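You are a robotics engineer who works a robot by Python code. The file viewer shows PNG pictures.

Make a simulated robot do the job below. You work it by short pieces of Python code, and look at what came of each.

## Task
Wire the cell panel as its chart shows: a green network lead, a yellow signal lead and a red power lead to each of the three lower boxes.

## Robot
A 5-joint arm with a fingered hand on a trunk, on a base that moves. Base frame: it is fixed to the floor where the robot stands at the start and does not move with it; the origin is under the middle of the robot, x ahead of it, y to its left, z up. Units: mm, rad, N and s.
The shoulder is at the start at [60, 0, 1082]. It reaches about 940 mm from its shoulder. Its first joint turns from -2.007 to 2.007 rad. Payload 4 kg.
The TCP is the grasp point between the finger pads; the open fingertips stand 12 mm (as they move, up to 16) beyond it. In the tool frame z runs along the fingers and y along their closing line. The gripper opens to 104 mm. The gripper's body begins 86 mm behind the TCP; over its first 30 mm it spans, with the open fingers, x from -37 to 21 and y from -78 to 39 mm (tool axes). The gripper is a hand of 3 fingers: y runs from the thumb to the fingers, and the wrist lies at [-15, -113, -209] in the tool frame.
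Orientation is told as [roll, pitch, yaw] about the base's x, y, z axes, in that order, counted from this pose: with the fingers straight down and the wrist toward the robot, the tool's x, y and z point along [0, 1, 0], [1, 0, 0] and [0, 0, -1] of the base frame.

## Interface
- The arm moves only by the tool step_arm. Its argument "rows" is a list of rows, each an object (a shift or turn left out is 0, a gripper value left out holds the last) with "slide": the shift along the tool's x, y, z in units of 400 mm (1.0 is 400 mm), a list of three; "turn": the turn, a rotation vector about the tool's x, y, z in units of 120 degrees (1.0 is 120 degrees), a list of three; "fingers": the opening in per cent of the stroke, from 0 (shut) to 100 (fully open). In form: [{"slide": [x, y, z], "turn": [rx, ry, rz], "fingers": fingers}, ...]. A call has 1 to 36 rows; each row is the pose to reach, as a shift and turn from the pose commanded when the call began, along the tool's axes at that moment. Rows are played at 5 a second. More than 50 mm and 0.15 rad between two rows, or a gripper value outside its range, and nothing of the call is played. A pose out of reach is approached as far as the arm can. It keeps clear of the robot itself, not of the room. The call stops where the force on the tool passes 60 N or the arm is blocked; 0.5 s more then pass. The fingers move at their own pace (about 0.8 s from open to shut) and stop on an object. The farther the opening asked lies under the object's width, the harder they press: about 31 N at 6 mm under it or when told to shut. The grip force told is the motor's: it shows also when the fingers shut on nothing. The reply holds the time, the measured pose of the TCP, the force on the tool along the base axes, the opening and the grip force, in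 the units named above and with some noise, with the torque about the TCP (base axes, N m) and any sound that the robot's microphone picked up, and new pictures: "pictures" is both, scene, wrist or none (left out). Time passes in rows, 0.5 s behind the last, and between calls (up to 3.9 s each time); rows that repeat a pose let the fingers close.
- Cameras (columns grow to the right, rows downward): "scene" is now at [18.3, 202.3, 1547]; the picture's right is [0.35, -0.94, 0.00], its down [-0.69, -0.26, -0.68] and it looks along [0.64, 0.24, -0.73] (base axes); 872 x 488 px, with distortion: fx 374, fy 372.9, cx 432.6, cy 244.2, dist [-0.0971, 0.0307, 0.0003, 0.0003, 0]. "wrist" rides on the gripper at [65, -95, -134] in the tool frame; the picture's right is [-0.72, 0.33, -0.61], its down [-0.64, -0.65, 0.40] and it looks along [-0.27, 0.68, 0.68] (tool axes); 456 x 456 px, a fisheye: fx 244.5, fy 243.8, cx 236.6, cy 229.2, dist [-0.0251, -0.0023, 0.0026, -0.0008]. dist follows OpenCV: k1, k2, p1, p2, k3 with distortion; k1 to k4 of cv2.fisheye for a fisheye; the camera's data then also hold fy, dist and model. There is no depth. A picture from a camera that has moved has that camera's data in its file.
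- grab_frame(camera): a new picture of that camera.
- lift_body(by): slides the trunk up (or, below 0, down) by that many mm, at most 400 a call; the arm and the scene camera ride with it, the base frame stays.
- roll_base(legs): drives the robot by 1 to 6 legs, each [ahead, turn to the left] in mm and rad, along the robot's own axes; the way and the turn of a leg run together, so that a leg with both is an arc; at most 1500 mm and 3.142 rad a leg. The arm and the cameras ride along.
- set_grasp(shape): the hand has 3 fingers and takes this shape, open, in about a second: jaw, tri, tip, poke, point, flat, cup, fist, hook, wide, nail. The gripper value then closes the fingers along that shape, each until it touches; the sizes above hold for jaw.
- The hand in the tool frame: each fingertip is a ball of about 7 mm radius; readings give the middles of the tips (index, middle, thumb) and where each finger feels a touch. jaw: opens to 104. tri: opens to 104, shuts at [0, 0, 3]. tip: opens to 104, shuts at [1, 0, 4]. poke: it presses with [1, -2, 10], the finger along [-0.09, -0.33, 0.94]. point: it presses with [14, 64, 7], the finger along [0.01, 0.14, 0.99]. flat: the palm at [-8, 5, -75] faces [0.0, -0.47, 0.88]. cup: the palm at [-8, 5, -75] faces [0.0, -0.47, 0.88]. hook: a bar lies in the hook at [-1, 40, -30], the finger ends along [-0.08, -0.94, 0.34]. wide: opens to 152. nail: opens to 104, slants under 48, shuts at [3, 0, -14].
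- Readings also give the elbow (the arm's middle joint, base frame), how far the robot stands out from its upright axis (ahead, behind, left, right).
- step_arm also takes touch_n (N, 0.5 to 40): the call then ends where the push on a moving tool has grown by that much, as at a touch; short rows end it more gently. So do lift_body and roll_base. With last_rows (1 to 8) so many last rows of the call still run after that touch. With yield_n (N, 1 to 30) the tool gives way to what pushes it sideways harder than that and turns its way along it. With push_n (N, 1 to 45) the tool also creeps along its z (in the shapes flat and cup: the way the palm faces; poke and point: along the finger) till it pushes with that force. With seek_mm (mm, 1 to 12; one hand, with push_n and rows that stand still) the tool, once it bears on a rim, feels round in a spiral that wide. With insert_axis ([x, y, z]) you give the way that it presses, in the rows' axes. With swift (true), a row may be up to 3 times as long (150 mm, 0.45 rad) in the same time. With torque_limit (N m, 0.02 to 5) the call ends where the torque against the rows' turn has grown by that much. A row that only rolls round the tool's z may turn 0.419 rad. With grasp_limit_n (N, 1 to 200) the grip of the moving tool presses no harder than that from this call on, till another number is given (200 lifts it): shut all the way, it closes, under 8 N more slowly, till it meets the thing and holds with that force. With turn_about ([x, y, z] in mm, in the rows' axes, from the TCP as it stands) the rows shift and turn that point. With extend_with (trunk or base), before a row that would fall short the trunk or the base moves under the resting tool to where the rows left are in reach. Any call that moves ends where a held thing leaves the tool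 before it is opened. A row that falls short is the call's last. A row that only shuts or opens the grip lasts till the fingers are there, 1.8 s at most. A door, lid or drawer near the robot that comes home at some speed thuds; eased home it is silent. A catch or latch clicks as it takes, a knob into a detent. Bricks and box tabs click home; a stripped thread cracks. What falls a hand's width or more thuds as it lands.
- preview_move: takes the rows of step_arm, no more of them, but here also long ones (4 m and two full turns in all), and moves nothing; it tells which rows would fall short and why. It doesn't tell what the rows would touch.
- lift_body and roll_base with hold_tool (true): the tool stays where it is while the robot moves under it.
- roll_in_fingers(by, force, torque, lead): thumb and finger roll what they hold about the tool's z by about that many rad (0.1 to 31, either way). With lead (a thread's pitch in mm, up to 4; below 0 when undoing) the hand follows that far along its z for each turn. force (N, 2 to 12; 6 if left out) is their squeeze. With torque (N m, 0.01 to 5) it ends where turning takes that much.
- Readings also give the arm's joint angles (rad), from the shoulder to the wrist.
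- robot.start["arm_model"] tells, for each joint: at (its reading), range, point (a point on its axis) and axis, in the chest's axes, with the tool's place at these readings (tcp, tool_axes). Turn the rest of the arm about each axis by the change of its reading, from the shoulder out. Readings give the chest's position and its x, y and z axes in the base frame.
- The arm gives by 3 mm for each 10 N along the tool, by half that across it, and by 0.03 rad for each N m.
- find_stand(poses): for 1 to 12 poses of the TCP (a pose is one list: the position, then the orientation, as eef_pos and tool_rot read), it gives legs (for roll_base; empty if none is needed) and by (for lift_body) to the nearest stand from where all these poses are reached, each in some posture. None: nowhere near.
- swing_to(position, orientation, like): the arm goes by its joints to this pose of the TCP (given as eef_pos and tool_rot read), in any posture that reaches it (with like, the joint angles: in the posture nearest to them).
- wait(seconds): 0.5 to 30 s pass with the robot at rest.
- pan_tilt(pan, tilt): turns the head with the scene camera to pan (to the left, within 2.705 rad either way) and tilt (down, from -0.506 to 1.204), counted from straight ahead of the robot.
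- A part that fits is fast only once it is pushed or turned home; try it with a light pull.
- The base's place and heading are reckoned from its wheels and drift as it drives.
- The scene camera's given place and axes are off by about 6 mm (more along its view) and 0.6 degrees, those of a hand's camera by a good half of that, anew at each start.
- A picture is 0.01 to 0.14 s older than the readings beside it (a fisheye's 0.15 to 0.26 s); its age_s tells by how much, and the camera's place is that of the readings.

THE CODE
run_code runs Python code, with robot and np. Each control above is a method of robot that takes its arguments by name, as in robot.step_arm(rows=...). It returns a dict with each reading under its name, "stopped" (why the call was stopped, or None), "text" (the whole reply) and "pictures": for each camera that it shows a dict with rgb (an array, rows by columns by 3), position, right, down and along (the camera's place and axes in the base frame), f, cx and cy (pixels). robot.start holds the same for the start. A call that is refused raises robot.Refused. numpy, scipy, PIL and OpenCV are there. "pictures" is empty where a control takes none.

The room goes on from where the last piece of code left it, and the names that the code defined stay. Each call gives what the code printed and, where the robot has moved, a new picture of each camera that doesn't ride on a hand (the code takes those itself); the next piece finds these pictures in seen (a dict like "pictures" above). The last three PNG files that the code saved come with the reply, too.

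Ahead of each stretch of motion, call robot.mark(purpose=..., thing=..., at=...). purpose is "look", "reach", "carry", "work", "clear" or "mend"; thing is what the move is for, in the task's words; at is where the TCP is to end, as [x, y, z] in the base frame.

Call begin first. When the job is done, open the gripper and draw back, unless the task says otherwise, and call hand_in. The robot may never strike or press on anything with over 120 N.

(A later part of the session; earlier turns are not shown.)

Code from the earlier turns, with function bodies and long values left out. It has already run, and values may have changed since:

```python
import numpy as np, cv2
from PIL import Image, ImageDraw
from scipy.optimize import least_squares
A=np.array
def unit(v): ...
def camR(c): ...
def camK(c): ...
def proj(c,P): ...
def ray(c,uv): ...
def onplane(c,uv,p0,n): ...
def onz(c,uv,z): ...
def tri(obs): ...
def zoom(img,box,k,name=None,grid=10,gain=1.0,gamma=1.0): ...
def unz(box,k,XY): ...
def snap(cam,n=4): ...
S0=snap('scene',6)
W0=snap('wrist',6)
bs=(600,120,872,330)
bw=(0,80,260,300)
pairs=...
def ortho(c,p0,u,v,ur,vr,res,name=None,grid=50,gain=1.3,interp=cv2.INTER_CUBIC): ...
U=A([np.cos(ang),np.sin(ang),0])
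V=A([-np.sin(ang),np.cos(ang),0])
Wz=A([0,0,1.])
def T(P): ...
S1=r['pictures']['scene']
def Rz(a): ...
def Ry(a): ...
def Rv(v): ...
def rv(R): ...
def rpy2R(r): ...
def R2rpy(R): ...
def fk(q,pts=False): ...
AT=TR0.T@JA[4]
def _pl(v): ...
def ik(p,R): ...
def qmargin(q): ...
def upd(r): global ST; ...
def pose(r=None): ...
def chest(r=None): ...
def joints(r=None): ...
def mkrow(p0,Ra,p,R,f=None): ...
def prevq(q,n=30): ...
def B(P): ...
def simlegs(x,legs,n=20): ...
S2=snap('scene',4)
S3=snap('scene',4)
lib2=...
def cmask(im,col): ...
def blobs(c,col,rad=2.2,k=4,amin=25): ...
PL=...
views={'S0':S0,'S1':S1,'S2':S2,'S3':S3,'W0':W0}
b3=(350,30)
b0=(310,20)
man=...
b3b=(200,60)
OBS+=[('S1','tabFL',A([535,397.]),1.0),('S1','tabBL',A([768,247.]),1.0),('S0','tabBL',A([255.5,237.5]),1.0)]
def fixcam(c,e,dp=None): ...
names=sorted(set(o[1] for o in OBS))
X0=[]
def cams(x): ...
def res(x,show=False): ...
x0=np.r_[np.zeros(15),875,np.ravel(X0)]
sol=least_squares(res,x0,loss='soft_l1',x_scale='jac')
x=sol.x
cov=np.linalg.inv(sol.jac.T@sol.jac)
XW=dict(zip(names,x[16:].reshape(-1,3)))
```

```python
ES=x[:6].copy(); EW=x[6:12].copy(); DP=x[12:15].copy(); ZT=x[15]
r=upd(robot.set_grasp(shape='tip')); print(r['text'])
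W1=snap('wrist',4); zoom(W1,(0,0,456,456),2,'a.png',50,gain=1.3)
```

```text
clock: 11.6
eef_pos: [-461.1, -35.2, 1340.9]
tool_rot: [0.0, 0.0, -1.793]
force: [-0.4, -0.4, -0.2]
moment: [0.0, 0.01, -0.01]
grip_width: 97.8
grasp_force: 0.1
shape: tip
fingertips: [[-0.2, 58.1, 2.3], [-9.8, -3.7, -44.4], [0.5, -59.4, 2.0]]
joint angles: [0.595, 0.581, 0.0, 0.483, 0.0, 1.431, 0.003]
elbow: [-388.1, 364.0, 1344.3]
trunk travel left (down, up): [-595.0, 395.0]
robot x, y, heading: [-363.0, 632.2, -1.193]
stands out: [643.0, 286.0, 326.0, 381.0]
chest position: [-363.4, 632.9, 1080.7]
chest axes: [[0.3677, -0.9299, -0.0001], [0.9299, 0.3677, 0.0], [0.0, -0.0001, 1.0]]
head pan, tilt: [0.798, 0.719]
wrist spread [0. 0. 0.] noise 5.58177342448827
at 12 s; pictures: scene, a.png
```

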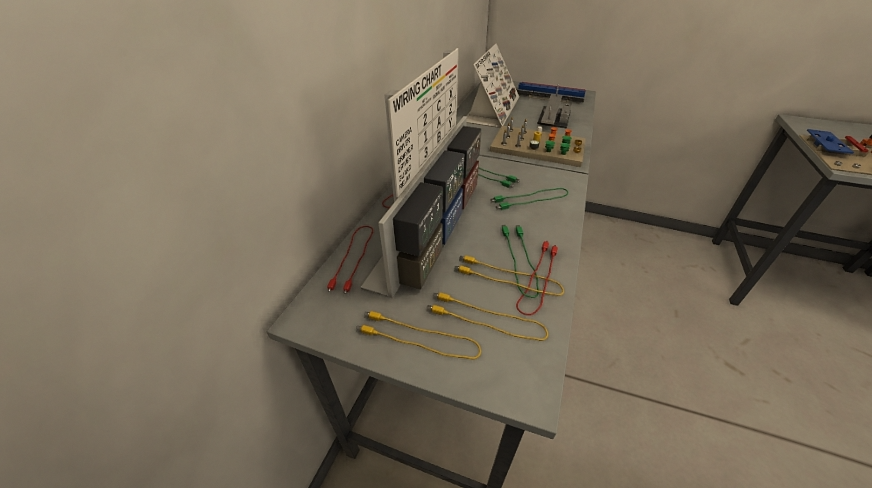

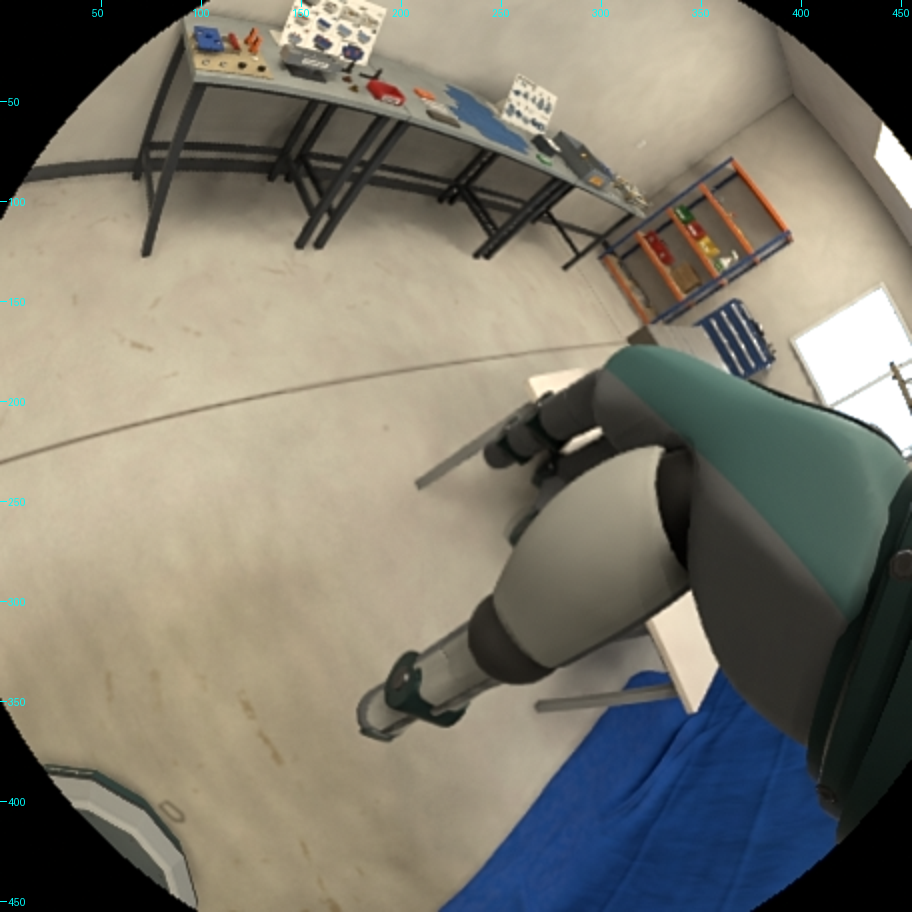

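```python
lib3=r'''
RT=np.stack([U,V,Wz])  # base->table axes
def setloc(Rm,tm):
    global MR,Mt
    MR=Rm; Mt=tm
def wpose(r=None):
    p,R=pose(r); return MR@p+Mt,MR@R
def wchest(r=None):
    c,Rc=chest(r); return MR@c+Mt,MR@Rc
def toB(P): return MR.T@(A(P,float)-Mt)
def stand(r=None):
    c,Rc=wchest(r); return A([c[0],c[1],np.arctan2(Rc[1,0],Rc[0,0])])
def wcam(c,M=None):
    Rm,tm=M or (MR,Mt)
    d=fixcam(c,EW if c['model']=='fisheye' else ES)
    for k in ('right','down','along'): d[k]=Rm@d[k]
    d['position']=Rm@d['position']+tm; return d
PIN=A([0.5,0,3.5])
def Rgrasp(az,phi,sig=1):
    p=A([np.cos(az),np.sin(az),0]); z=np.sin(phi)*p-np.cos(phi)*Wz; x=sig*(np.cos(phi)*p+np.sin(phi)*Wz)
    return np.stack([x,np.cross(z,x),z],1)
def wik(p,R,ch=None):
    c,Rc=ch or wchest(); return ik(Rc.T@(p-c),Rc.T@R)
def wfk(q,ch=None):
    c,Rc=ch or wchest(); p,R=fk(q); return c+Rc@p,Rc@R
def fit5(P,R,axis,pt=PIN,ch=None,span=1.2):
    """put tool point pt at P; turn R about world axis until the pose is feasible"""
    ch=ch or wchest(); axis=unit(axis)
    def f(t):
        Rn=Rv(axis*t)@R; return wik(P-Rn@pt,Rn,ch)[1]
    ts=np.linspace(-span,span,25); fs=[f(t) for t in ts]
    cs=[i for i in range(24) if fs[i]*fs[i+1]<=0]
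    if not cs: return None
    i=min(cs,key=lambda i:abs(ts[i]+ts[i+1]))
    from scipy.optimize import brentq
    t=brentq(f,ts[i],ts[i+1]); Rn=Rv(axis*t)@R
    return P-Rn@pt,Rn,t
def snap5(p,R,ch=None):
    """nearest feasible orientation at the same TCP"""
    ch=ch or wchest()
    for _ in range(4):
        q,e,_=wik(p,R,ch); n=ch[1]@A([np.sin(q[0]),np.cos(q[0]),0]); ax=unit(np.cross(R@AT,n))
        e2=wik(p,Rv(ax*0.01)@R,ch)[1]; R=Rv(-ax*0.01*e/(e2-e))@R
    return p,R
def dense(ways,ch=None,mode='j',n=60,blend=0.35):
    """ways: list of (p,R) from the present pose on. Smooth dense path."""
    ch=ch or wchest(); Q=A([wik(p,R,ch)[0] for p,R in ways]); Ps=A([w[0] for w in ways])
    out=[]
    for i in range(len(ways)-1):
        d0=ways[i][0]-wfk(Q[i],ch)[0]; d1=ways[i+1][0]-wfk(Q[i+1],ch)[0]
        m=mode if isinstance(mode,str) and len(mode)==1 else mode[i]
        for t in np.linspace(0,1,n+1)[(0 if i==0 else 1):]:
            p,R=wfk(Q[i]+(Q[i+1]-Q[i])*t,ch); p=p+d0*(1-t)+d1*t
            if m=='l': p,R=snap5(Ps[i]+(Ps[i+1]-Ps[i])*t,R,ch)
            out.append((p,R))
    return out
def timed(path,dmm=42,drad=0.12,ease=True,nmin=1):
    ds=[max(np.linalg.norm(b[0]-a[0])/dmm,np.linalg.norm(rv(a[1].T@b[1]))/drad)+1e-9 for a,b in zip(path,path[1:])]
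    s=np.r_[0,np.cumsum(ds)]; L=s[-1]
    n=max(nmin,int(np.ceil(L+(2 if ease and L>1.5 else 0))))
    w=np.ones(n)
    if ease and n>=4: w[0]=w[-1]=0.35; w[1]=w[-2]=0.75
    elif ease and n==3: w[0]=w[-1]=0.6
    while (w/w.sum()*L).max()>1.12: w=np.insert(w,len(w)//2,1.0)
    ss=np.cumsum(w)/w.sum()*L; out=[]
    for x in ss:
        i=min(np.searchsorted(s,x)-1,len(ds)-1); i=max(i,0); t=(x-s[i])/ds[i]; a,b=path[i],path[i+1]
        out.append((a[0]+(b[0]-a[0])*t,a[1]@Rv(rv(a[1].T@b[1])*t)))
    return out
CMD=None
def cmdpose():
    if CMD is None: return wpose()
    return MR@CMD[0]+Mt,MR@CMD[1]
def brief(r):
    p,R=wpose(r); print('t %.1f'%r['clock'],'pinch',(p+R@PIN).round(1),'F',(MR@A(r['force'])).round(1),'M',(MR@A(r['moment'])).round(2),'w',r['grip_width'],'g',r['grasp_force'],'tips',r['fingertips'],'stop',r['stopped'])
    std=('clock','eef_pos','tool_rot','force:','moment','grip_width','grasp_force','shape','fingertips','joint angles','elbow','trunk travel','robot x','stands out','chest','head pan')
    for l in r['text'].split('\n'):
        if not l.startswith(std): print('   ',l)
def play(poses,f=None,preview=False,quiet=False,**kw):
    global CMD
    fs=f if isinstance(f,(list,np.ndarray)) else [f]*len(poses)
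    for k in range(0,len(poses),36):
        p0,Ra=cmdpose(); part=poses[k:k+36]
        rows=[mkrow(p0,Ra,p,R,g) for (p,R),g in zip(part,fs[k:k+36])]
        if preview:
            t=robot.preview_move(rows=rows)['text']; print(len(poses),'rows;',t.split('\nfingertips')[0]); return t
        r=upd(robot.step_arm(rows=rows,**kw))
        p,R=part[-1]; pm,Rm=wpose()
        if r['stopped'] or 'push_n' in kw or 'yield_n' in kw or np.linalg.norm(pm-p)>4: CMD=None
        else: CMD=(toB(p),MR.T@R)
        if not quiet: brief(r); print('    err to aim',(pm-p).round(1),np.degrees(rv(Rm@R.T)).round(2))
        if r['stopped']: break
    return r
def mark(purpose,thing,P): robot.mark(purpose=purpose,thing=thing,at=[float(v) for v in toB(P)])
def shot(cam,n=3):
    cs=[robot.grab_frame(camera=cam)['pictures'][cam] for _ in range(n)]
    c=dict(cs[-1]); c['rgb']=np.mean([x['rgb'].astype(np.float32) for x in cs],0); c['st']={k:v for k,v in ST.items() if k!='pictures'}; c['M']=(MR.copy(),Mt.copy())
    SHOTS.append(c); return c
def info(p,R,ch=None):
    q,e,rr=wik(p,R,ch); return 'q %s err %.3f reach %.3f margin %.2f'%(q.round(2),e,rr,qmargin(q))
'''
open('lib3.py','w').write(lib3); exec(lib3); SHOTS=[]
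setloc(RT@Rz(DP[2]),RT@A([DP[0],DP[1],0]))
print(stand())
Pg=A([754.9,134.8,ZT+7]); Rg=Rgrasp(0,np.radians(45))
g=fit5(Pg,Rg,Rg[:,1]); print(np.degrees(g[2]),info(*g[:2]), 'phi',np.degrees(np.arccos(-g[1][2,2])))
pre=fit5(Pg+[0,0,70],Rg,Rg[:,1])
mid=snap5(pre[0]+[-110,-20,130],pre[1])
path=timed(dense([cmdpose(),pre[:2]]))
for p,R in path: print(p.round(),end=' ')
play(path,preview=True)
```

```text
[217.876 699.349  -2.016]
3.3319517887555588 q [-1.23  0.97  1.47 -0.3   1.08] err 0.000 reach 0.810 margin 0.73 phi 48.33195178875557
[-335.  303. 1337.] [-328.  275. 1328.] [-315.  238. 1316.] [-299.  202. 1304.] [-281.  167. 1292.] [-261.  134. 1280.] [-238.  102. 1268.] [-213.   72. 1256.] [-186.   43. 1244.] [-157.   17. 1231.] [-127.   -8. 1219.] [ -95.  -30. 1207.] [ -61.  -50. 1195.] [ -26.  -68. 1183.] [  10.  -84. 1171.] [  46.  -97. 1159.] [  84. -108. 1147.] [ 122. -117. 1135.] [ 161. -123. 1123.] [ 200. -126. 1111.] [ 239. -128. 1099.] [ 279. -126. 1088.] [ 318. -123. 1076.] [ 357. -117. 1065.] [ 395. -108. 1054.] [ 433.  -97. 1043.] [ 470.  -84. 1032.] [ 506.  -68. 1021.] [ 542.  -50. 1010.] [ 576.  -30. 1000.] [609.  -8. 989.] [640.  16. 979.] [670.  42. 969.] [698.  70. 960.] [725. 100. 950.] [744. 124. 943.] [752. 135. 940.] 37 rows; every row is in reach
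at 14 s; pictures: scene
```

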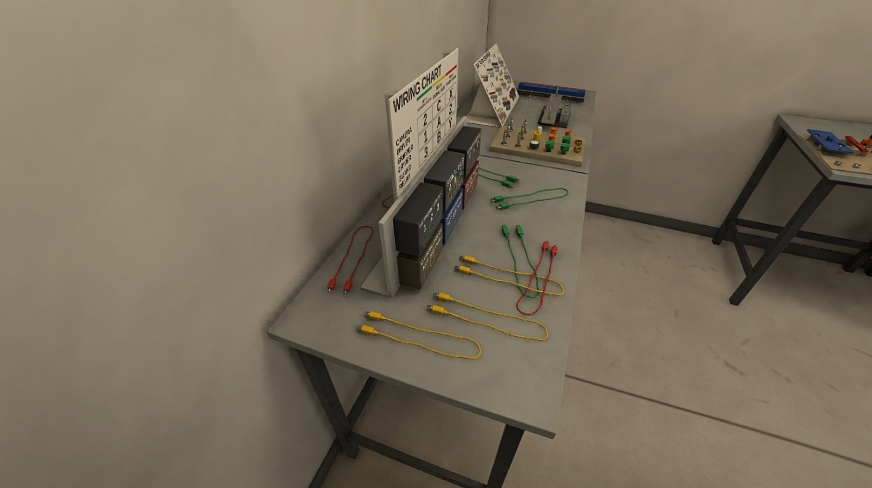

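```python
lib4=r'''
from scipy.interpolate import PchipInterpolator, CubicSpline
def spl(ways,ch=None,n=120,cart=False):
    ch=ch or wchest(); Q=A([wik(p,R,ch)[0] for p,R in ways]); Ps=A([w[0] for w in ways])
    D=A([w[0]-wfk(q,ch)[0] for w,q in zip(ways,Q)])
    s=np.r_[0,np.cumsum([max(np.linalg.norm(Ps[i+1]-Ps[i]),250*np.abs(Q[i+1]-Q[i]).max(),1e-3)**0.8 for i in range(len(Q)-1)])]
    ts=np.linspace(0,s[-1],n); fq=PchipInterpolator(s,Q); fd=PchipInterpolator(s,D); fp=PchipInterpolator(s,Ps); out=[]
    for t in ts:
        p,R=wfk(fq(t),ch); p=p+fd(t)
        if cart: p,R=snap5(fp(t),R,ch)
        out.append((p,R))
    return out
def boxd(P,lo,hi):
    d=np.maximum(A(lo)-P,P-A(hi)); return np.linalg.norm(np.maximum(d,0),axis=-1)+np.minimum(d.max(-1),0)
def obstacles():
    return {'table':([325,-1900,ZT-30],[976,260,ZT]),'boxes':([686,-485,ZT+15],[745,26,ZT+217]),'plate':([744,-526,ZT],[755,65,ZT+232]),'chart':([751,-438,ZT],[780,-23,ZT+455]),'foot':([744,-526,ZT],[835,65,ZT+6]),'wall':([985,-3000,0],[1200,3000,2500]),'board':([355,-980,ZT],[712,-762,ZT+85]),'sign':([710,-1330,ZT],[905,-1010,ZT+260]),**EXTRA}
EXTRA={}
def handsph(w=30):
    h=w/2+7; S=[([0,h,3],7),([0,-h,3],7),([2,h+12,-18],9),([0,-h-7,-18],10),([5,h+16,-45],10),([0,-h*.6-22,-45],13),([4,-38,-72],20),([-10,-4,-44],8),([-11,30,-23],10),([-11,14,-32],9),([-11,28,-50],10)]
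    for y in (-55,-20,15): S+=[([-8,y,-103],29)]
    S+=[([-10,-60,-140],38),([-15,-71,-153],42),([-15,-113,-209],48),([65,-95,-134],24),([35,-85,-140],22)]
    return A([s[0] for s in S],float),A([s[1] for s in S],float)
def clear(poses,ch=None,w=30,skip=0,verbose=True):
    ch=ch or wchest(); C,Rr=handsph(w); C=C[skip:]; Rr=Rr[skip:]; best={}; qm=9; rm=0
    for i,(p,R) in enumerate(poses):
        q,e,rr=wik(p,R,ch); qm=min(qm,qmargin(q)); rm=max(rm,rr); J=[ch[0]+ch[1]@a for a in fk(q,True)[2]]
        arm=[J[1]+(J[2]-J[1])*t for t in (.3,.6,1)]+[J[2]+(J[3]-J[2])*t for t in (.2,.4,.6,.8)]
        P=np.r_[p+C@R.T,arm]; rad=np.r_[Rr,[55]*7]
        for k,(lo,hi) in obstacles().items():
            d=boxd(P,lo,hi)-rad; j=int(d.argmin())
            if k not in best or d[j]<best[k][0]: best[k]=(round(float(d[j]),1),i,j+skip)
    if verbose: print('clear',{k:v for k,v in best.items() if v[0]<60},'qmargin %.2f reach %.3f'%(qm,rm))
    return best,qm,rm
'''
open('lib4.py','w').write(lib4); exec(lib4)
mid=snap5(A([470,90,1090.]),pre[1])
q0=joints(); q1=wik(*pre[:2])[0]
qm=q0+(q1-q0)*0.72; pm,Rm=wfk(qm); mid=snap5(A([480,110,1075.]),Rm)
path=timed(spl([cmdpose(),mid,pre[:2]]),dmm=44)
print(A([p for p,R in path]).round()[::3]); clear(path,w=60); t=play(path,preview=True)
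if 'every row' in t and len(path)<=36:
    mark('reach','yellow signal lead',Pg)
    r=play(path,f=list(np.interp(np.arange(len(path)),[0,len(path)*.4,len(path)*.8],[100,100,28])))
    robot.wait(seconds=0.5)
    w=shot('wrist'); zoom(w,(0,0,456,456),3,'a.png',50,gain=1.3)
```

```text
[[-332.  304. 1336.]
 [-269.  213. 1295.]
 [-180.  136. 1245.]
 [ -75.   83. 1194.]
 [  40.   55. 1145.]
 [ 161.   49. 1102.]
 [ 285.   64. 1072.]
 [ 410.   91. 1064.]
 [ 534.  121. 1077.]
 [ 649.  128. 1023.]
 [ 740.  134.  949.]]
clear {'boxes': (43.4, 29, 4), 'plate': (12.2, 31, 2)} qmargin 0.45 reach 0.991
32 rows; every row is in reach
t 23.1 pinch [755.2 132.  938.9] F [ 0.2 -0.5 -0.2] M [ 0.01 -0.01  0.04] w 27.6 g 0.0 tips [[-0.7, 20.8, 3.9], [-9.6, -4.1, -46.9], [0.3, -22.5, 3.1]] stop None
    joints allow a turn about the tool's z of: [0.0, 0.0]
    err to aim [ 0.3 -2.8  1. ] [ 0.    0.09 -0.13]
at 24 s; pictures: scene, a.png
```

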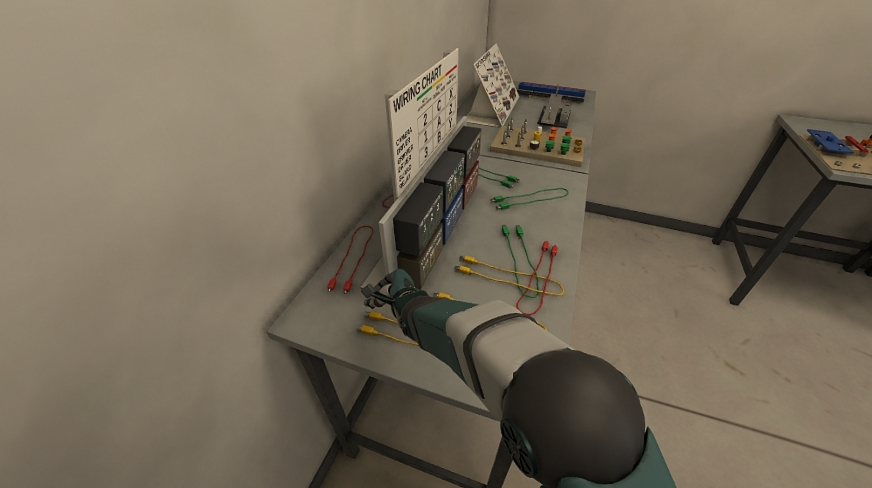

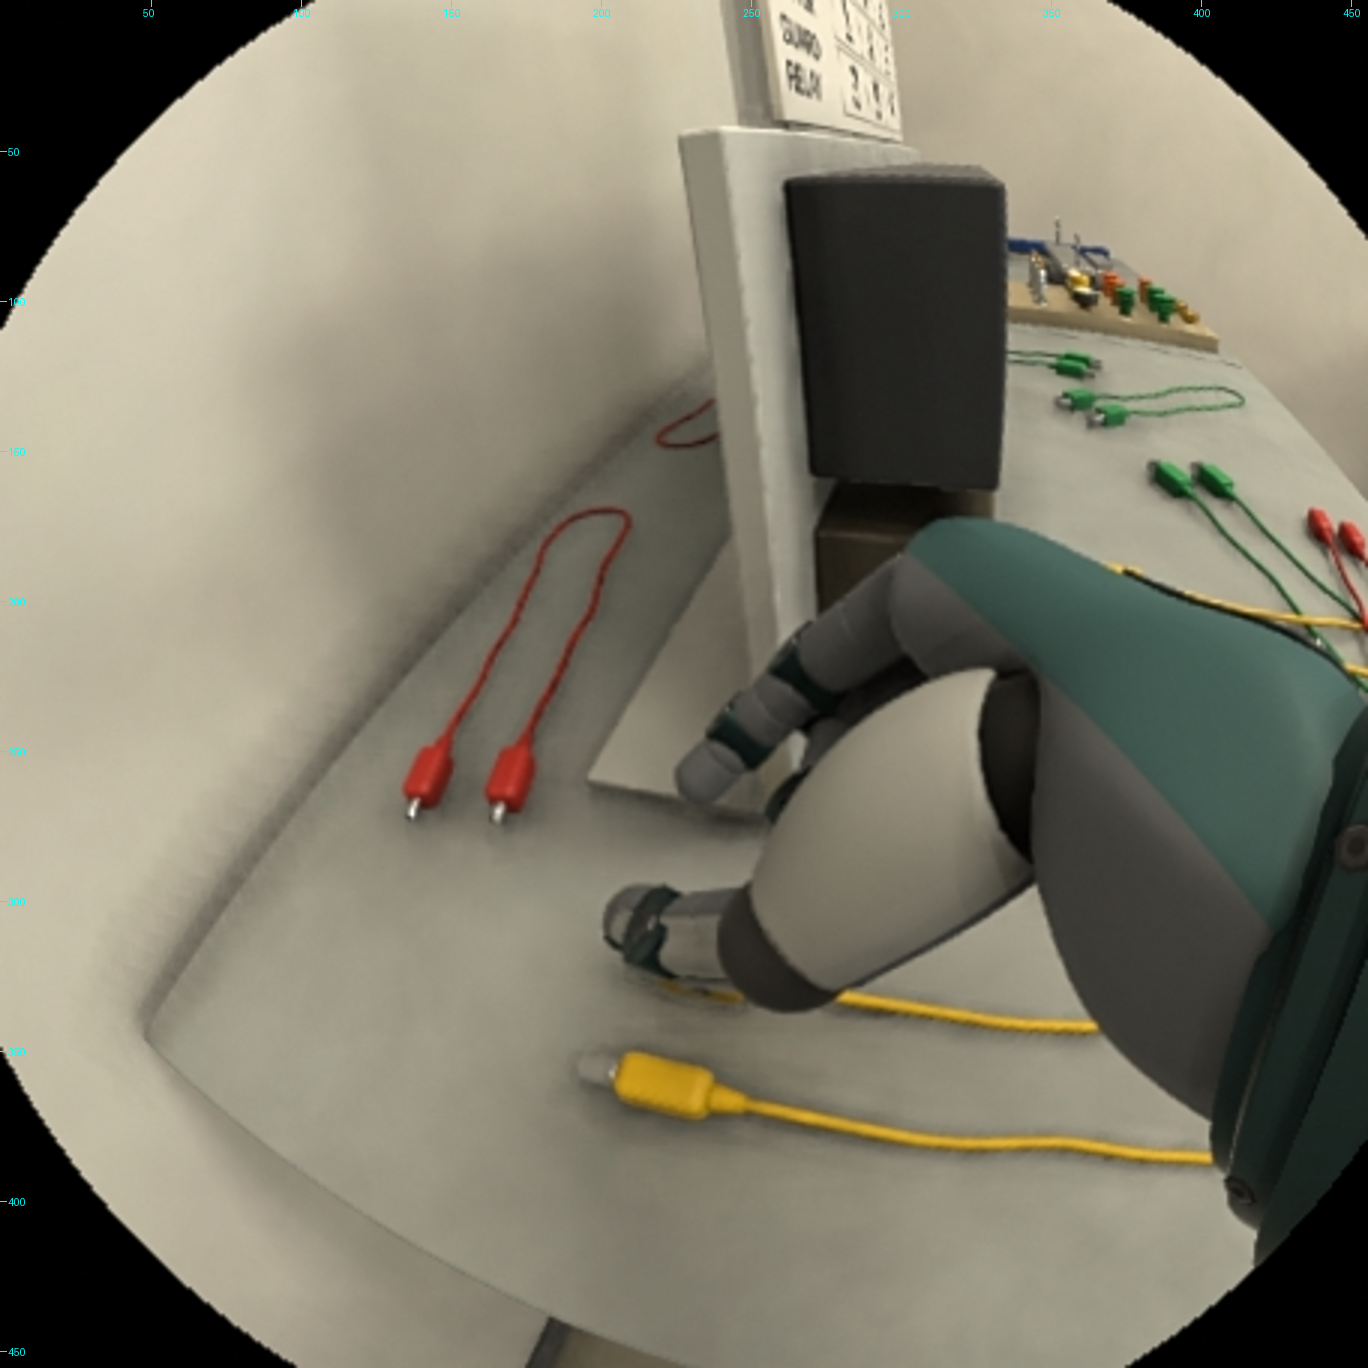

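```python
r=upd(robot.wait(seconds=0.5)); brief(r); print(r['text'])
p,R=wpose(); print(info(p,R),joints(), wfk(joints())[0]-p, np.degrees(rv(wfk(joints())[1]@R.T)))
print('cmd',info(*cmdpose()))
wc=wcam(w)
def overlay(c,pts,box,k,name,gain=1.3,lines=()):
    I=zoom(c,box,k,None,20,gain=gain); D=ImageDraw.Draw(I)
    f=lambda P:(proj(c,P)-A([int(round(box[0])),int(round(box[1]))])+.5)*k
    for P in pts:
        X,Y=f(P); D.line([X-5,Y,X+5,Y],fill=(255,0,255)); D.line([X,Y-5,X,Y+5],fill=(255,0,255))
    for L in lines:
        D.line([tuple(a) for a in f(A(L))],fill=(0,255,255))
    if name: I.save(name)
    return I
def ball(c,P,rad):
    v=unit(P-c['position']); a=unit(np.cross(v,[0.1,0.2,1])); b=np.cross(v,a)
    return [P+rad*(a*np.cos(t)+b*np.sin(t)) for t in np.linspace(0,2*np.pi,25)]
tips=[p+R@A(t) for t in r['fingertips']]
overlay(wc,[T(v) for v in XW.values()]+tips,(120,20,400,400),4,'a.png',lines=[ball(wc,t,7) for t in tips])
overlay(wc,tips,(180,230,280,380),9,'b.png',lines=[ball(wc,t,7) for t in tips])
s4=shot('scene'); sc=wcam(s4)
overlay(sc,tips,(340,250,440,350),10,'c.png',lines=[ball(sc,t,7) for t in tips])
```

```text
t 24.1 pinch [754.8 131.9 938.9] F [-0.2 -0.2 -0.6] M [-0.04 -0.01  0.  ] w 27.6 g 0.1 tips [[-0.7, 20.8, 3.9], [-9.6, -4.1, -46.9], [0.3, -22.5, 3.1]] stop None
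    mean force: [0.08, -0.01, -0.06]
clock: 24.1
eef_pos: [415.8, 638.6, 940.9]
tool_rot: [0.842, 0.0, -0.75]
force: [0.0, -0.3, -0.6]
mean force: [0.08, -0.01, -0.06]
moment: [-0.02, -0.03, 0.0]
grip_width: 27.6
grasp_force: 0.1
shape: tip
fingertips: [[-0.7, 20.8, 3.9], [-9.6, -4.1, -46.9], [0.3, -22.5, 3.1]]
joint angles: [-1.225, 0.827, 0.0, 1.496, 0.0, -0.192, 1.079]
elbow: [-65.9, 585.2, 1285.6]
trunk travel left (down, up): [-595.0, 395.0]
robot x, y, heading: [-363.0, 632.2, -1.193]
stands out: [352.0, 286.0, 749.0, 326.0]
chest position: [-363.1, 633.1, 1080.7]
chest axes: [[0.3678, -0.9299, 0.0], [0.9299, 0.3678, -0.0003], [0.0003, 0.0001, 1.0]]
head pan, tilt: [0.798, 0.719]
q [-1.22  0.83  1.49 -0.19  1.08] err 0.000 reach 0.804 margin 0.73 [-1.225  0.827  1.496 -0.192  1.079] [-0.06   1.711 -0.687] [ 0.018 -0.069  0.049]
cmd q [-1.23  0.83  1.5  -0.2   1.08] err 0.000 reach 0.801 margin 0.73
at 24 s; pictures: scene, a.png, b.png, c.png
```

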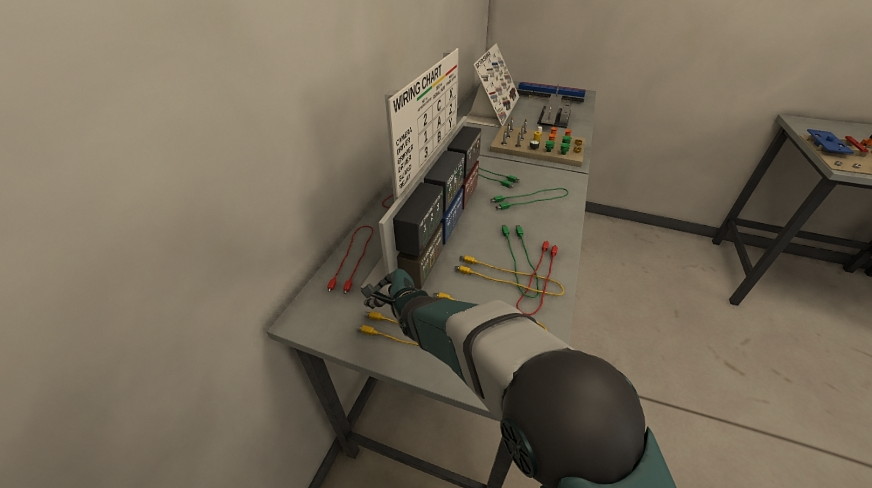

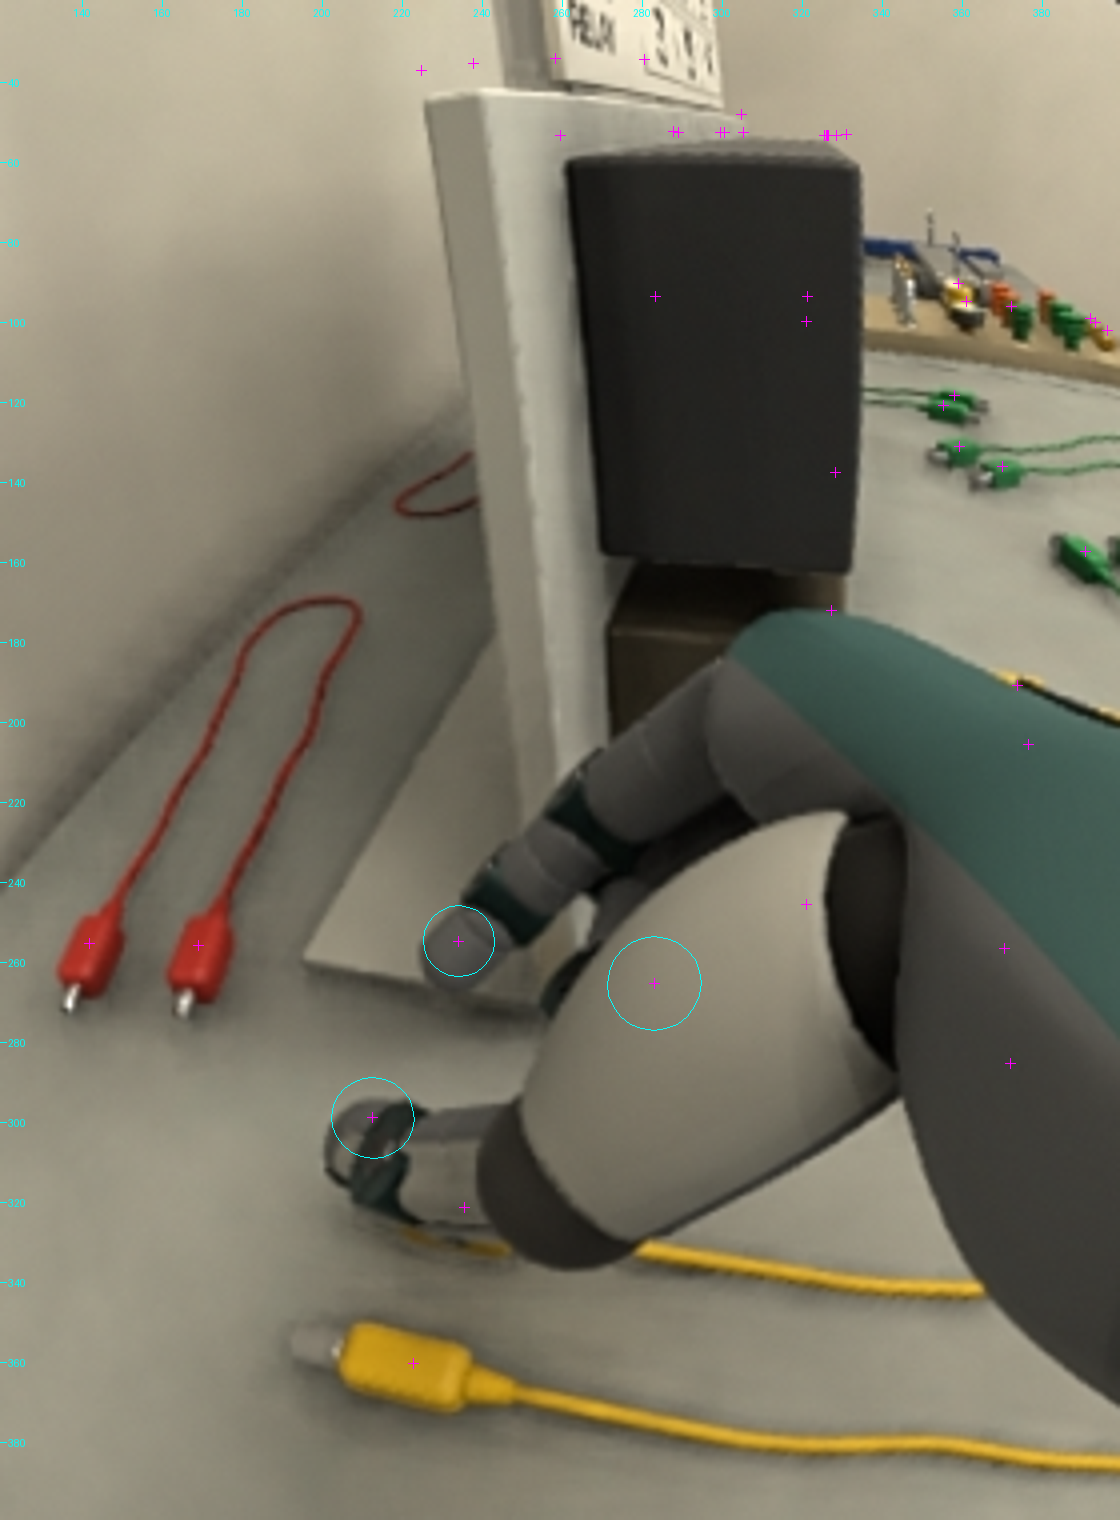

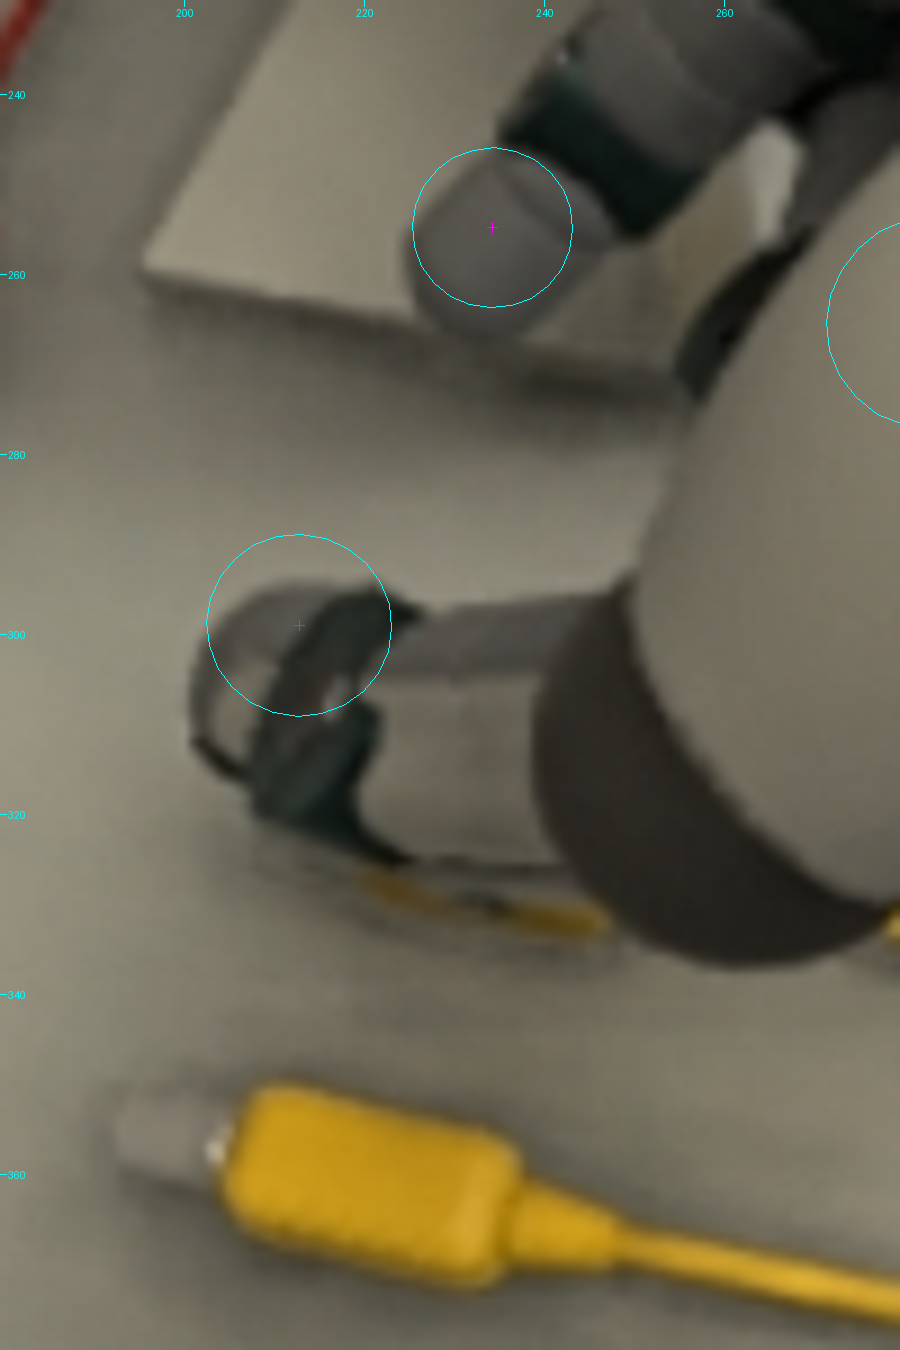

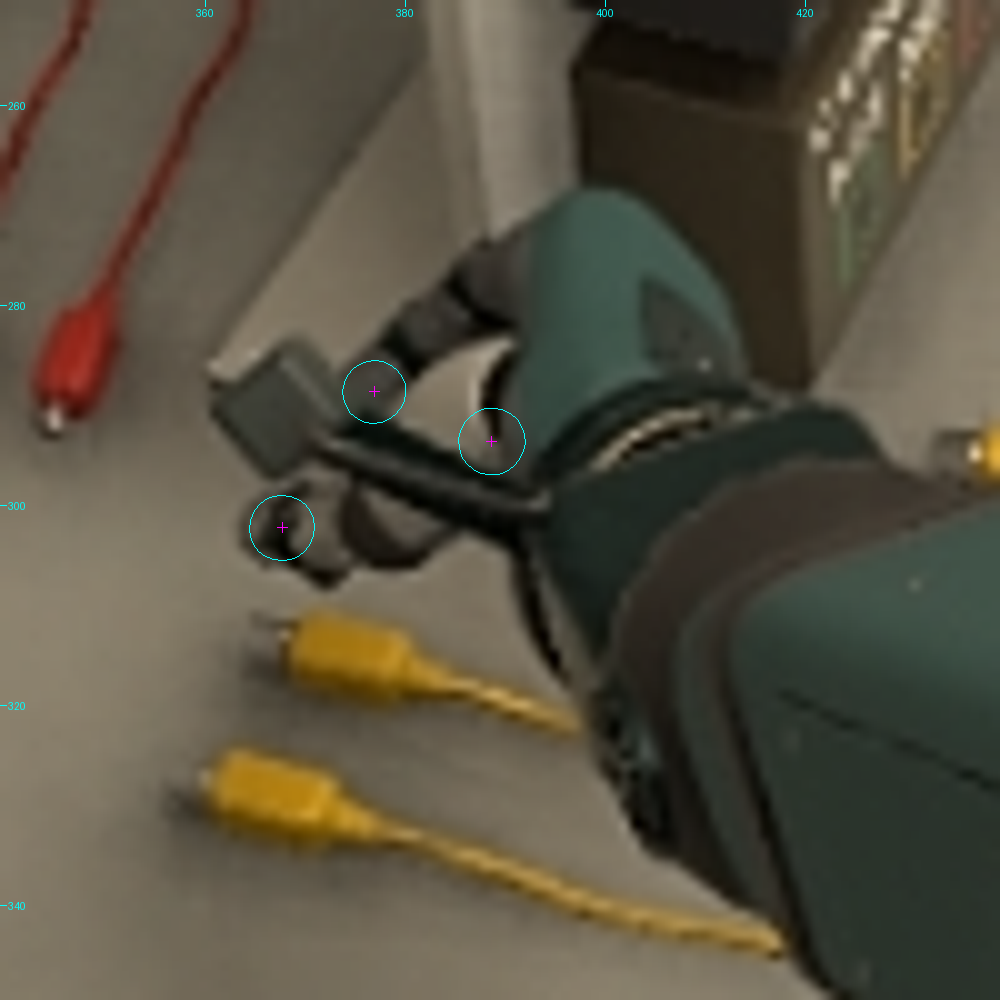

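```python
CMD=None
views['W2']=w; views['S4']=s4
OBS=[o for o in OBS if o[0] not in('W2','S4') and not (o[1] in('plateTLb',) and o[0]!='W2')]
for col in 'ygr':
    for uv,ar in blobs(w,col,2.0 if col=='g' else 4.0,amin=30):
        k=min([k for k in PL if k[0].lower()==col],key=lambda k:np.hypot(*(proj(wc,T(XW[k]))-uv)))
        d=proj(wc,T(XW[k]))-uv
        if np.hypot(*d)<8: print(k,uv,ar,d); OBS.append(('W2',k,uv,1.2))
for k,a in {'plateTLf':(485,91),'b1TLb':(566,161),'b1TLf':(860,165),'chartBL':(566,82)}.items(): OBS.append(('W2',k,unz((120,20),4,a),0.8))
OBS.append(('W2','tabBL',unz((0,0),3,(145,1040)),1.0))
names=sorted(set(o[1] for o in OBS)); X0=[XW[k] for k in names]
def tipw(st,i): p,R=pose(st); return p+R@A(st['fingertips'][i])
TIPOBS=[('W2',tipw(w['st'],0),A([233.3,258.3]),1.0),('W2',tipw(w['st'],2),A([211.3,304.8]),1.0),('W0',tipw(robot.start,2),A([189.5,356.5]),1.5),('W0',tipw(robot.start,0),A([244,222.]),1.5),
('S4',tipw(s4['st'],2),A([366.7,302.3]),1.0)]
def cams(x):
    return {'S0':fixcam(S0,x[:6]),'S1':fixcam(S1,x[:6]),'S2':fixcam(S2,x[:6]),'S3':fixcam(S3,x[:6],x[12:15]),'W0':fixcam(W0,x[6:12]),'W2':fixcam(w,x[6:12],x[12:15])}
def res(x,show=False):
    C=cams(x); X=dict(zip(names,x[16:].reshape(-1,3))); r=[]
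    for vn,k,uv,s in OBS:
        e=(proj(C[vn],X[k])-uv); r+=list(e/s)
        if show and np.hypot(*e)>1.2: print(vn,k,e)
    for vn,P,uv,s in TIPOBS:
        e=proj(fixcam(views[vn],x[6:12] if vn[0]=='W' else x[:6]),P)-uv; r+=list(e/s)
        if show: print('tip',vn,e)
    r+=list(x[:3]/0.01)+list(x[3:6]/6)+list(x[6:9]/0.006)+list(x[9:12]/3.5)+[x[12]/10,x[13]/10,x[14]/0.02]
    for k in names:
        if k in PL: r.append((X[k][2]-x[15]-7)/1.0)
        if k in('corner','tabBL','tabFL','sheet'): r.append((X[k][2]-x[15])/1.0)
    for g in (['chartTL','chartTR'],['greenL','redR'],['plateTLf','plateTRf'],[k for k in names if k[0]=='b' and k[2]=='T'],['l1BLf','l2BLf','l3BLf']):
        z=A([X[k][2] for k in g]); r+=list((z-z.mean())/0.5)
    r+=list((X['chartTL']-X['chartBL'])[:2]/1.0)+list((X['gridTL']-X['gridBL'])[:2]/1.0)
    return A(r)
sol=least_squares(res,np.r_[x[:16],np.ravel(X0)],loss='soft_l1',x_scale='jac'); x=sol.x; res(x,True)
print('scene',np.degrees(x[:3]),x[3:6],'wrist',np.degrees(x[6:9]),x[9:12],'base',x[12:15],'zt',x[15])
cov=np.linalg.inv(sol.jac.T@sol.jac); print('sd',np.sqrt(np.diag(cov))[:16])
XW=dict(zip(names,x[16:].reshape(-1,3)))
for k in names: print(k,T(XW[k]).round(1),end='; ')
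ES=x[:6].copy(); EW=x[6:12].copy(); DP=x[12:15].copy(); ZT=x[15]
setloc(RT@Rz(DP[2]),RT@A([DP[0],DP[1],0]))
w['M']=s4['M']=(MR.copy(),Mt.copy())
wc=wcam(w); ortho(wc,[0,0,ZT+7],[0,1,0],[1,0,0],(230,30),(950,680),0.2,'a.png',10)
sc=wcam(s4); ortho(sc,[0,0,ZT+7],[0,1,0],[1,0,0],(230,30),(950,680),0.2,'b.png',10)
```

```text
Y1a [223.83  362.062] 576.625 [-0.911 -1.729]
G3a [356.334 121.315] 47.5 [-0.916 -0.33 ]
G1a [390.597 159.8  ] 75.4375 [ 0.22  -2.312]
G1b [404.45 160.08] 62.375 [ 0.626 -2.056]
R2b [170.23  258.166] 211.875 [-0.995 -2.317]
R2a [142.89 257.59] 188.5 [-0.956 -2.219]
S1 tabFL [ 0.443 -1.822]
S1 tabBL [-1.139 -0.799]
S0 tabBL [-0.795  1.298]
W2 G3a [-0.718  1.317]
tip W2 [0.091 0.279]
tip W2 [-0.084 -0.102]
tip W0 [ 1.096 -0.86 ]
tip W0 [-0.476  1.067]
tip S4 [ 0.04  -0.512]
scene [ 0.151 -0.705  0.307] [-1.322 -2.616  5.515] wrist [-0.137  0.142  0.091] [ 1.614 -1.646  5.418] base [-1.693  8.366 -0.002] zt 851.5604830573659
sd [0.001 0.002 0.001 1.557 1.417 1.2   0.003 0.003 0.002 0.62  1.06  2.134 1.083 2.12  0.002 2.42 ]
G1a [ 544.4 -280.1  858.7]; G1b [ 505.1 -292.2  858.5]; G2a [ 574.  -407.3  858.7]; G2b [ 600.2 -439.6  858.6]; G3a [ 600.1 -543.   858.8]; G3b [ 586.8 -582.6  858.6]; R1a [ 424.  -251.7  858.7]; R1b [ 397.9 -239.8  858.6]; R2a [913.8  79.3 858.7]; R2b [873.1  70.1 858.7]; Y1a [758.8 174.6 858.4]; Y1b [760.9 132.8 858.5]; Y2a [629.2  65.  858.5]; Y2b [629.5  23.1 858.5]; Y3a [609.8 -84.1 858.5]; Y3b [ 609.  -125.9  858.6]; b1TLb [ 749.1   21.7 1069.7]; b1TLf [ 691.    21.5 1069.6]; b1TRb [ 746.9 -134.8 1069.7]; b1TRf [ 690.4 -134.4 1069.6]; b2TLb [ 747.9 -157.  1069.5]; b2TLf [ 694.5 -157.9 1069.5]; b2TRb [ 746.3 -312.8 1069.7]; b2TRf [ 690.6 -313.5 1069.7]; b3TLb [ 746.2 -333.8 1069.7]; b3TLf [ 691.9 -335.6 1069.7]; b3TRb [ 746.6 -491.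  1069.6]; b3TRf [ 689.2 -491.6 1069.6]; board1 [ 355.  -771.4  876.5]; board2 [ 355.2 -987.1  875.9]; board3 [ 713.7 -775.2  873. ]; chartBL [ 759.1  -27.4 1091. ]; chartTL [ 758.9  -27.4 1309.5]; chartTR [ 756.3 -444.1 1309.5]; corner [ 325.9 -731.   851.7]; gauge [ 546.1 -811.7  904. ]; greenL [ 757.4 -152.5 1267. ]; gridBL [ 756.8 -151.8 1099.6]; gridTL [ 756.6 -151.8 1224.4]; l1BLf [692.3  23.7 866.4]; l2BLf [ 691.  -156.5  866.3]; l3BLf [ 689.3 -336.   866.3]; nut1 [ 380.2 -844.8  892.5]; nut2 [ 381.1 -915.1  891.2]; plate [  438.9 -1117.2   857.2]; plateTLf [ 751.5   61.7 1084.9]; plateTRf [ 749.2 -532.3 1084.9]; redR [ 756.2 -434.7 1267. ]; sheet [  906.7 -1024.6   851.3]; sheet2 [  715.6 -1023.3   858.2]; tabBL [982.6 256.4 851.4]; tabFL [330.1 261.2 851.2]; yel [ 544.7 -881.   914. ];
at 24 s; pictures: a.png, b.png
```

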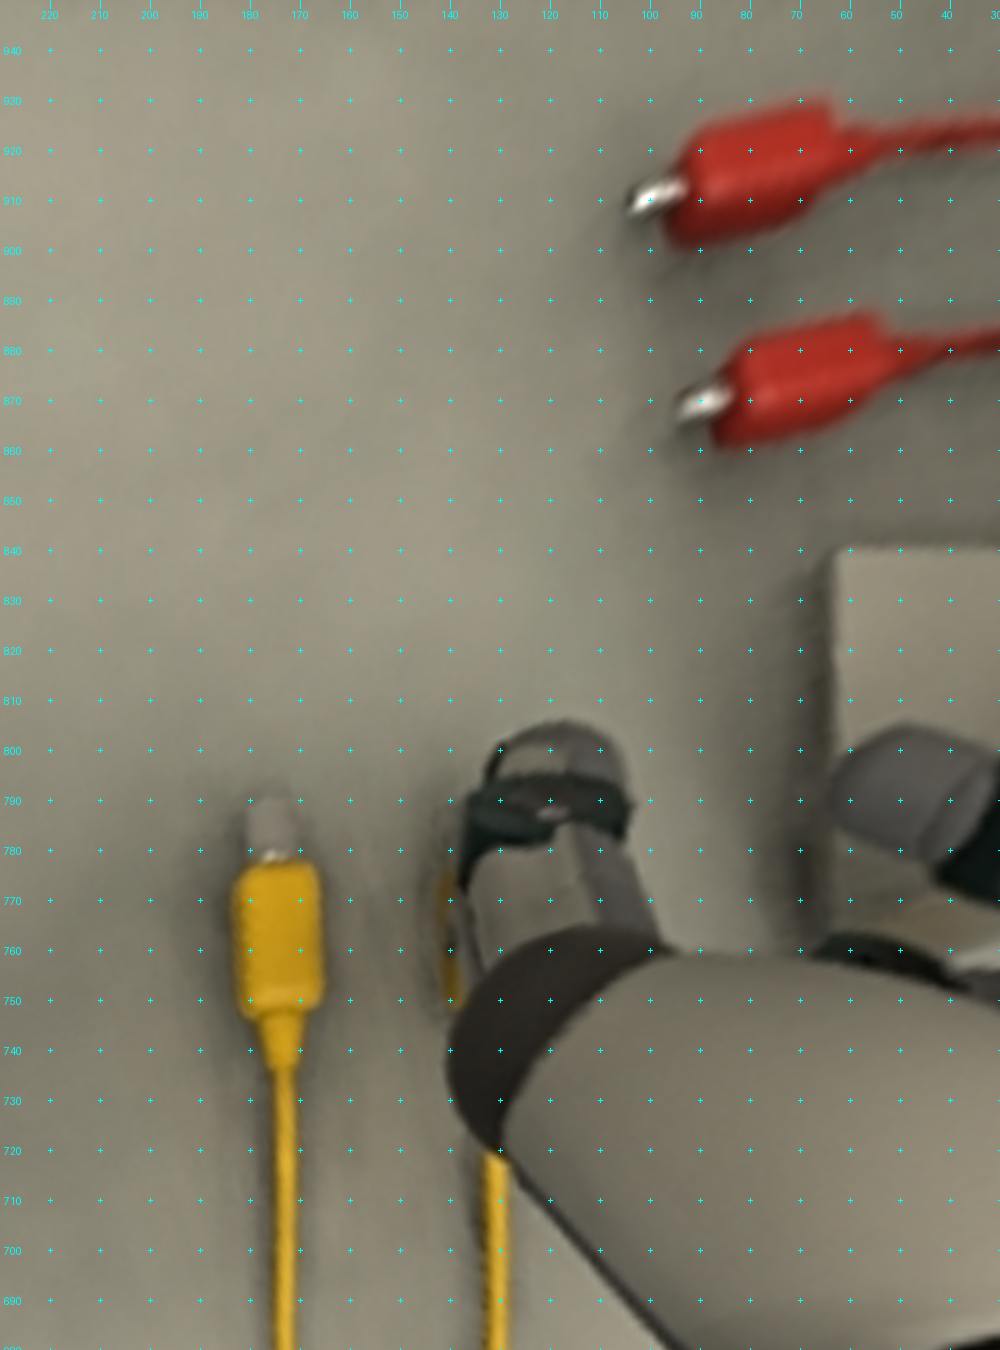

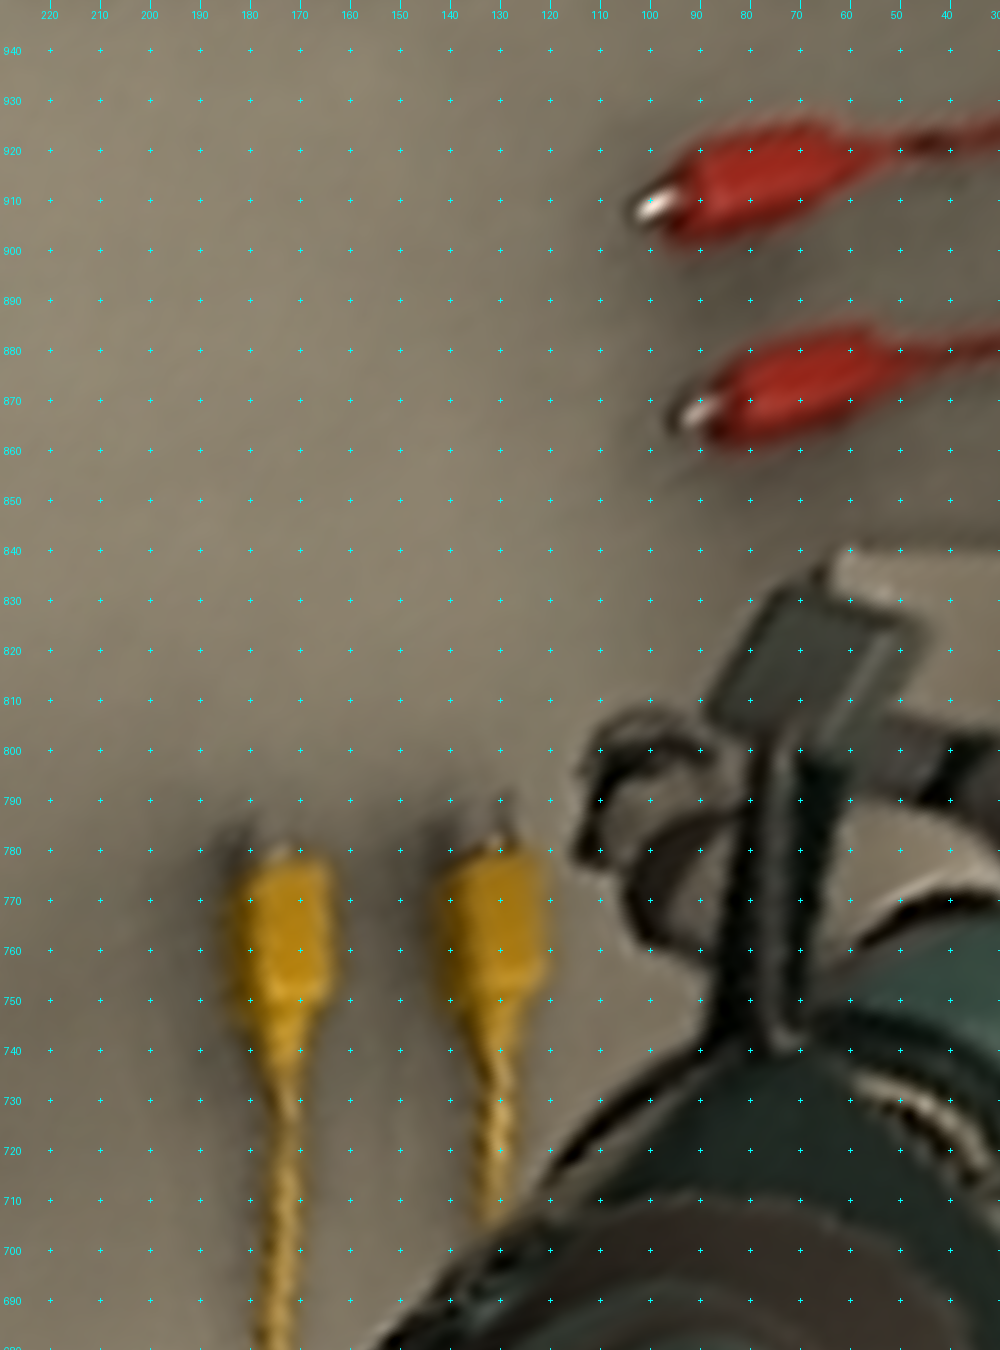

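```python
def gpose(P,az,phi=45,sig=1,ch=None):
    Rg=Rgrasp(np.radians(az),np.radians(phi),sig); return fit5(A(P,float),Rg,Rg[:,1],ch=ch)[:2]
Pg=A([762,131.5,ZT+7])
g1=gpose(Pg+[0,0,10],0)
path=timed(dense([cmdpose(),g1],mode='l'),dmm=25); clear(path)
r=play(path)
w3=shot('wrist'); wc=wcam(w3); p,R=wpose(); tips=[p+R@A(t) for t in r['fingertips']]
overlay(wc,tips,(150,200,310,360),6,'a.png',lines=[ball(wc,t,7) for t in tips])
ortho(wc,[0,0,ZT+7],[0,1,0],[1,0,0],(200,80),(820,700),0.15,'b.png',10)
```

```text
clear {'table': (10.0, 4, 0), 'boxes': (57.5, 4, 4), 'plate': (22.1, 4, 4), 'foot': (32.8, 4, 8)} qmargin 0.73 reach 0.820
t 25.4 pinch [764.4 134.3 867.8] F [ 0.5 -0.1 -0.2] M [-0.04  0.   -0.03] w 27.6 g 0.0 tips [[-0.7, 20.8, 3.9], [-9.6, -4.1, -46.9], [0.3, -22.5, 3.1]] stop None
    joints allow a turn about the tool's z of: [0.0, 0.0]
    err to aim [ 2.3  2.8 -0.7] [ 0.11 -0.05  0.35]
at 25 s; pictures: scene, a.png, b.png
```

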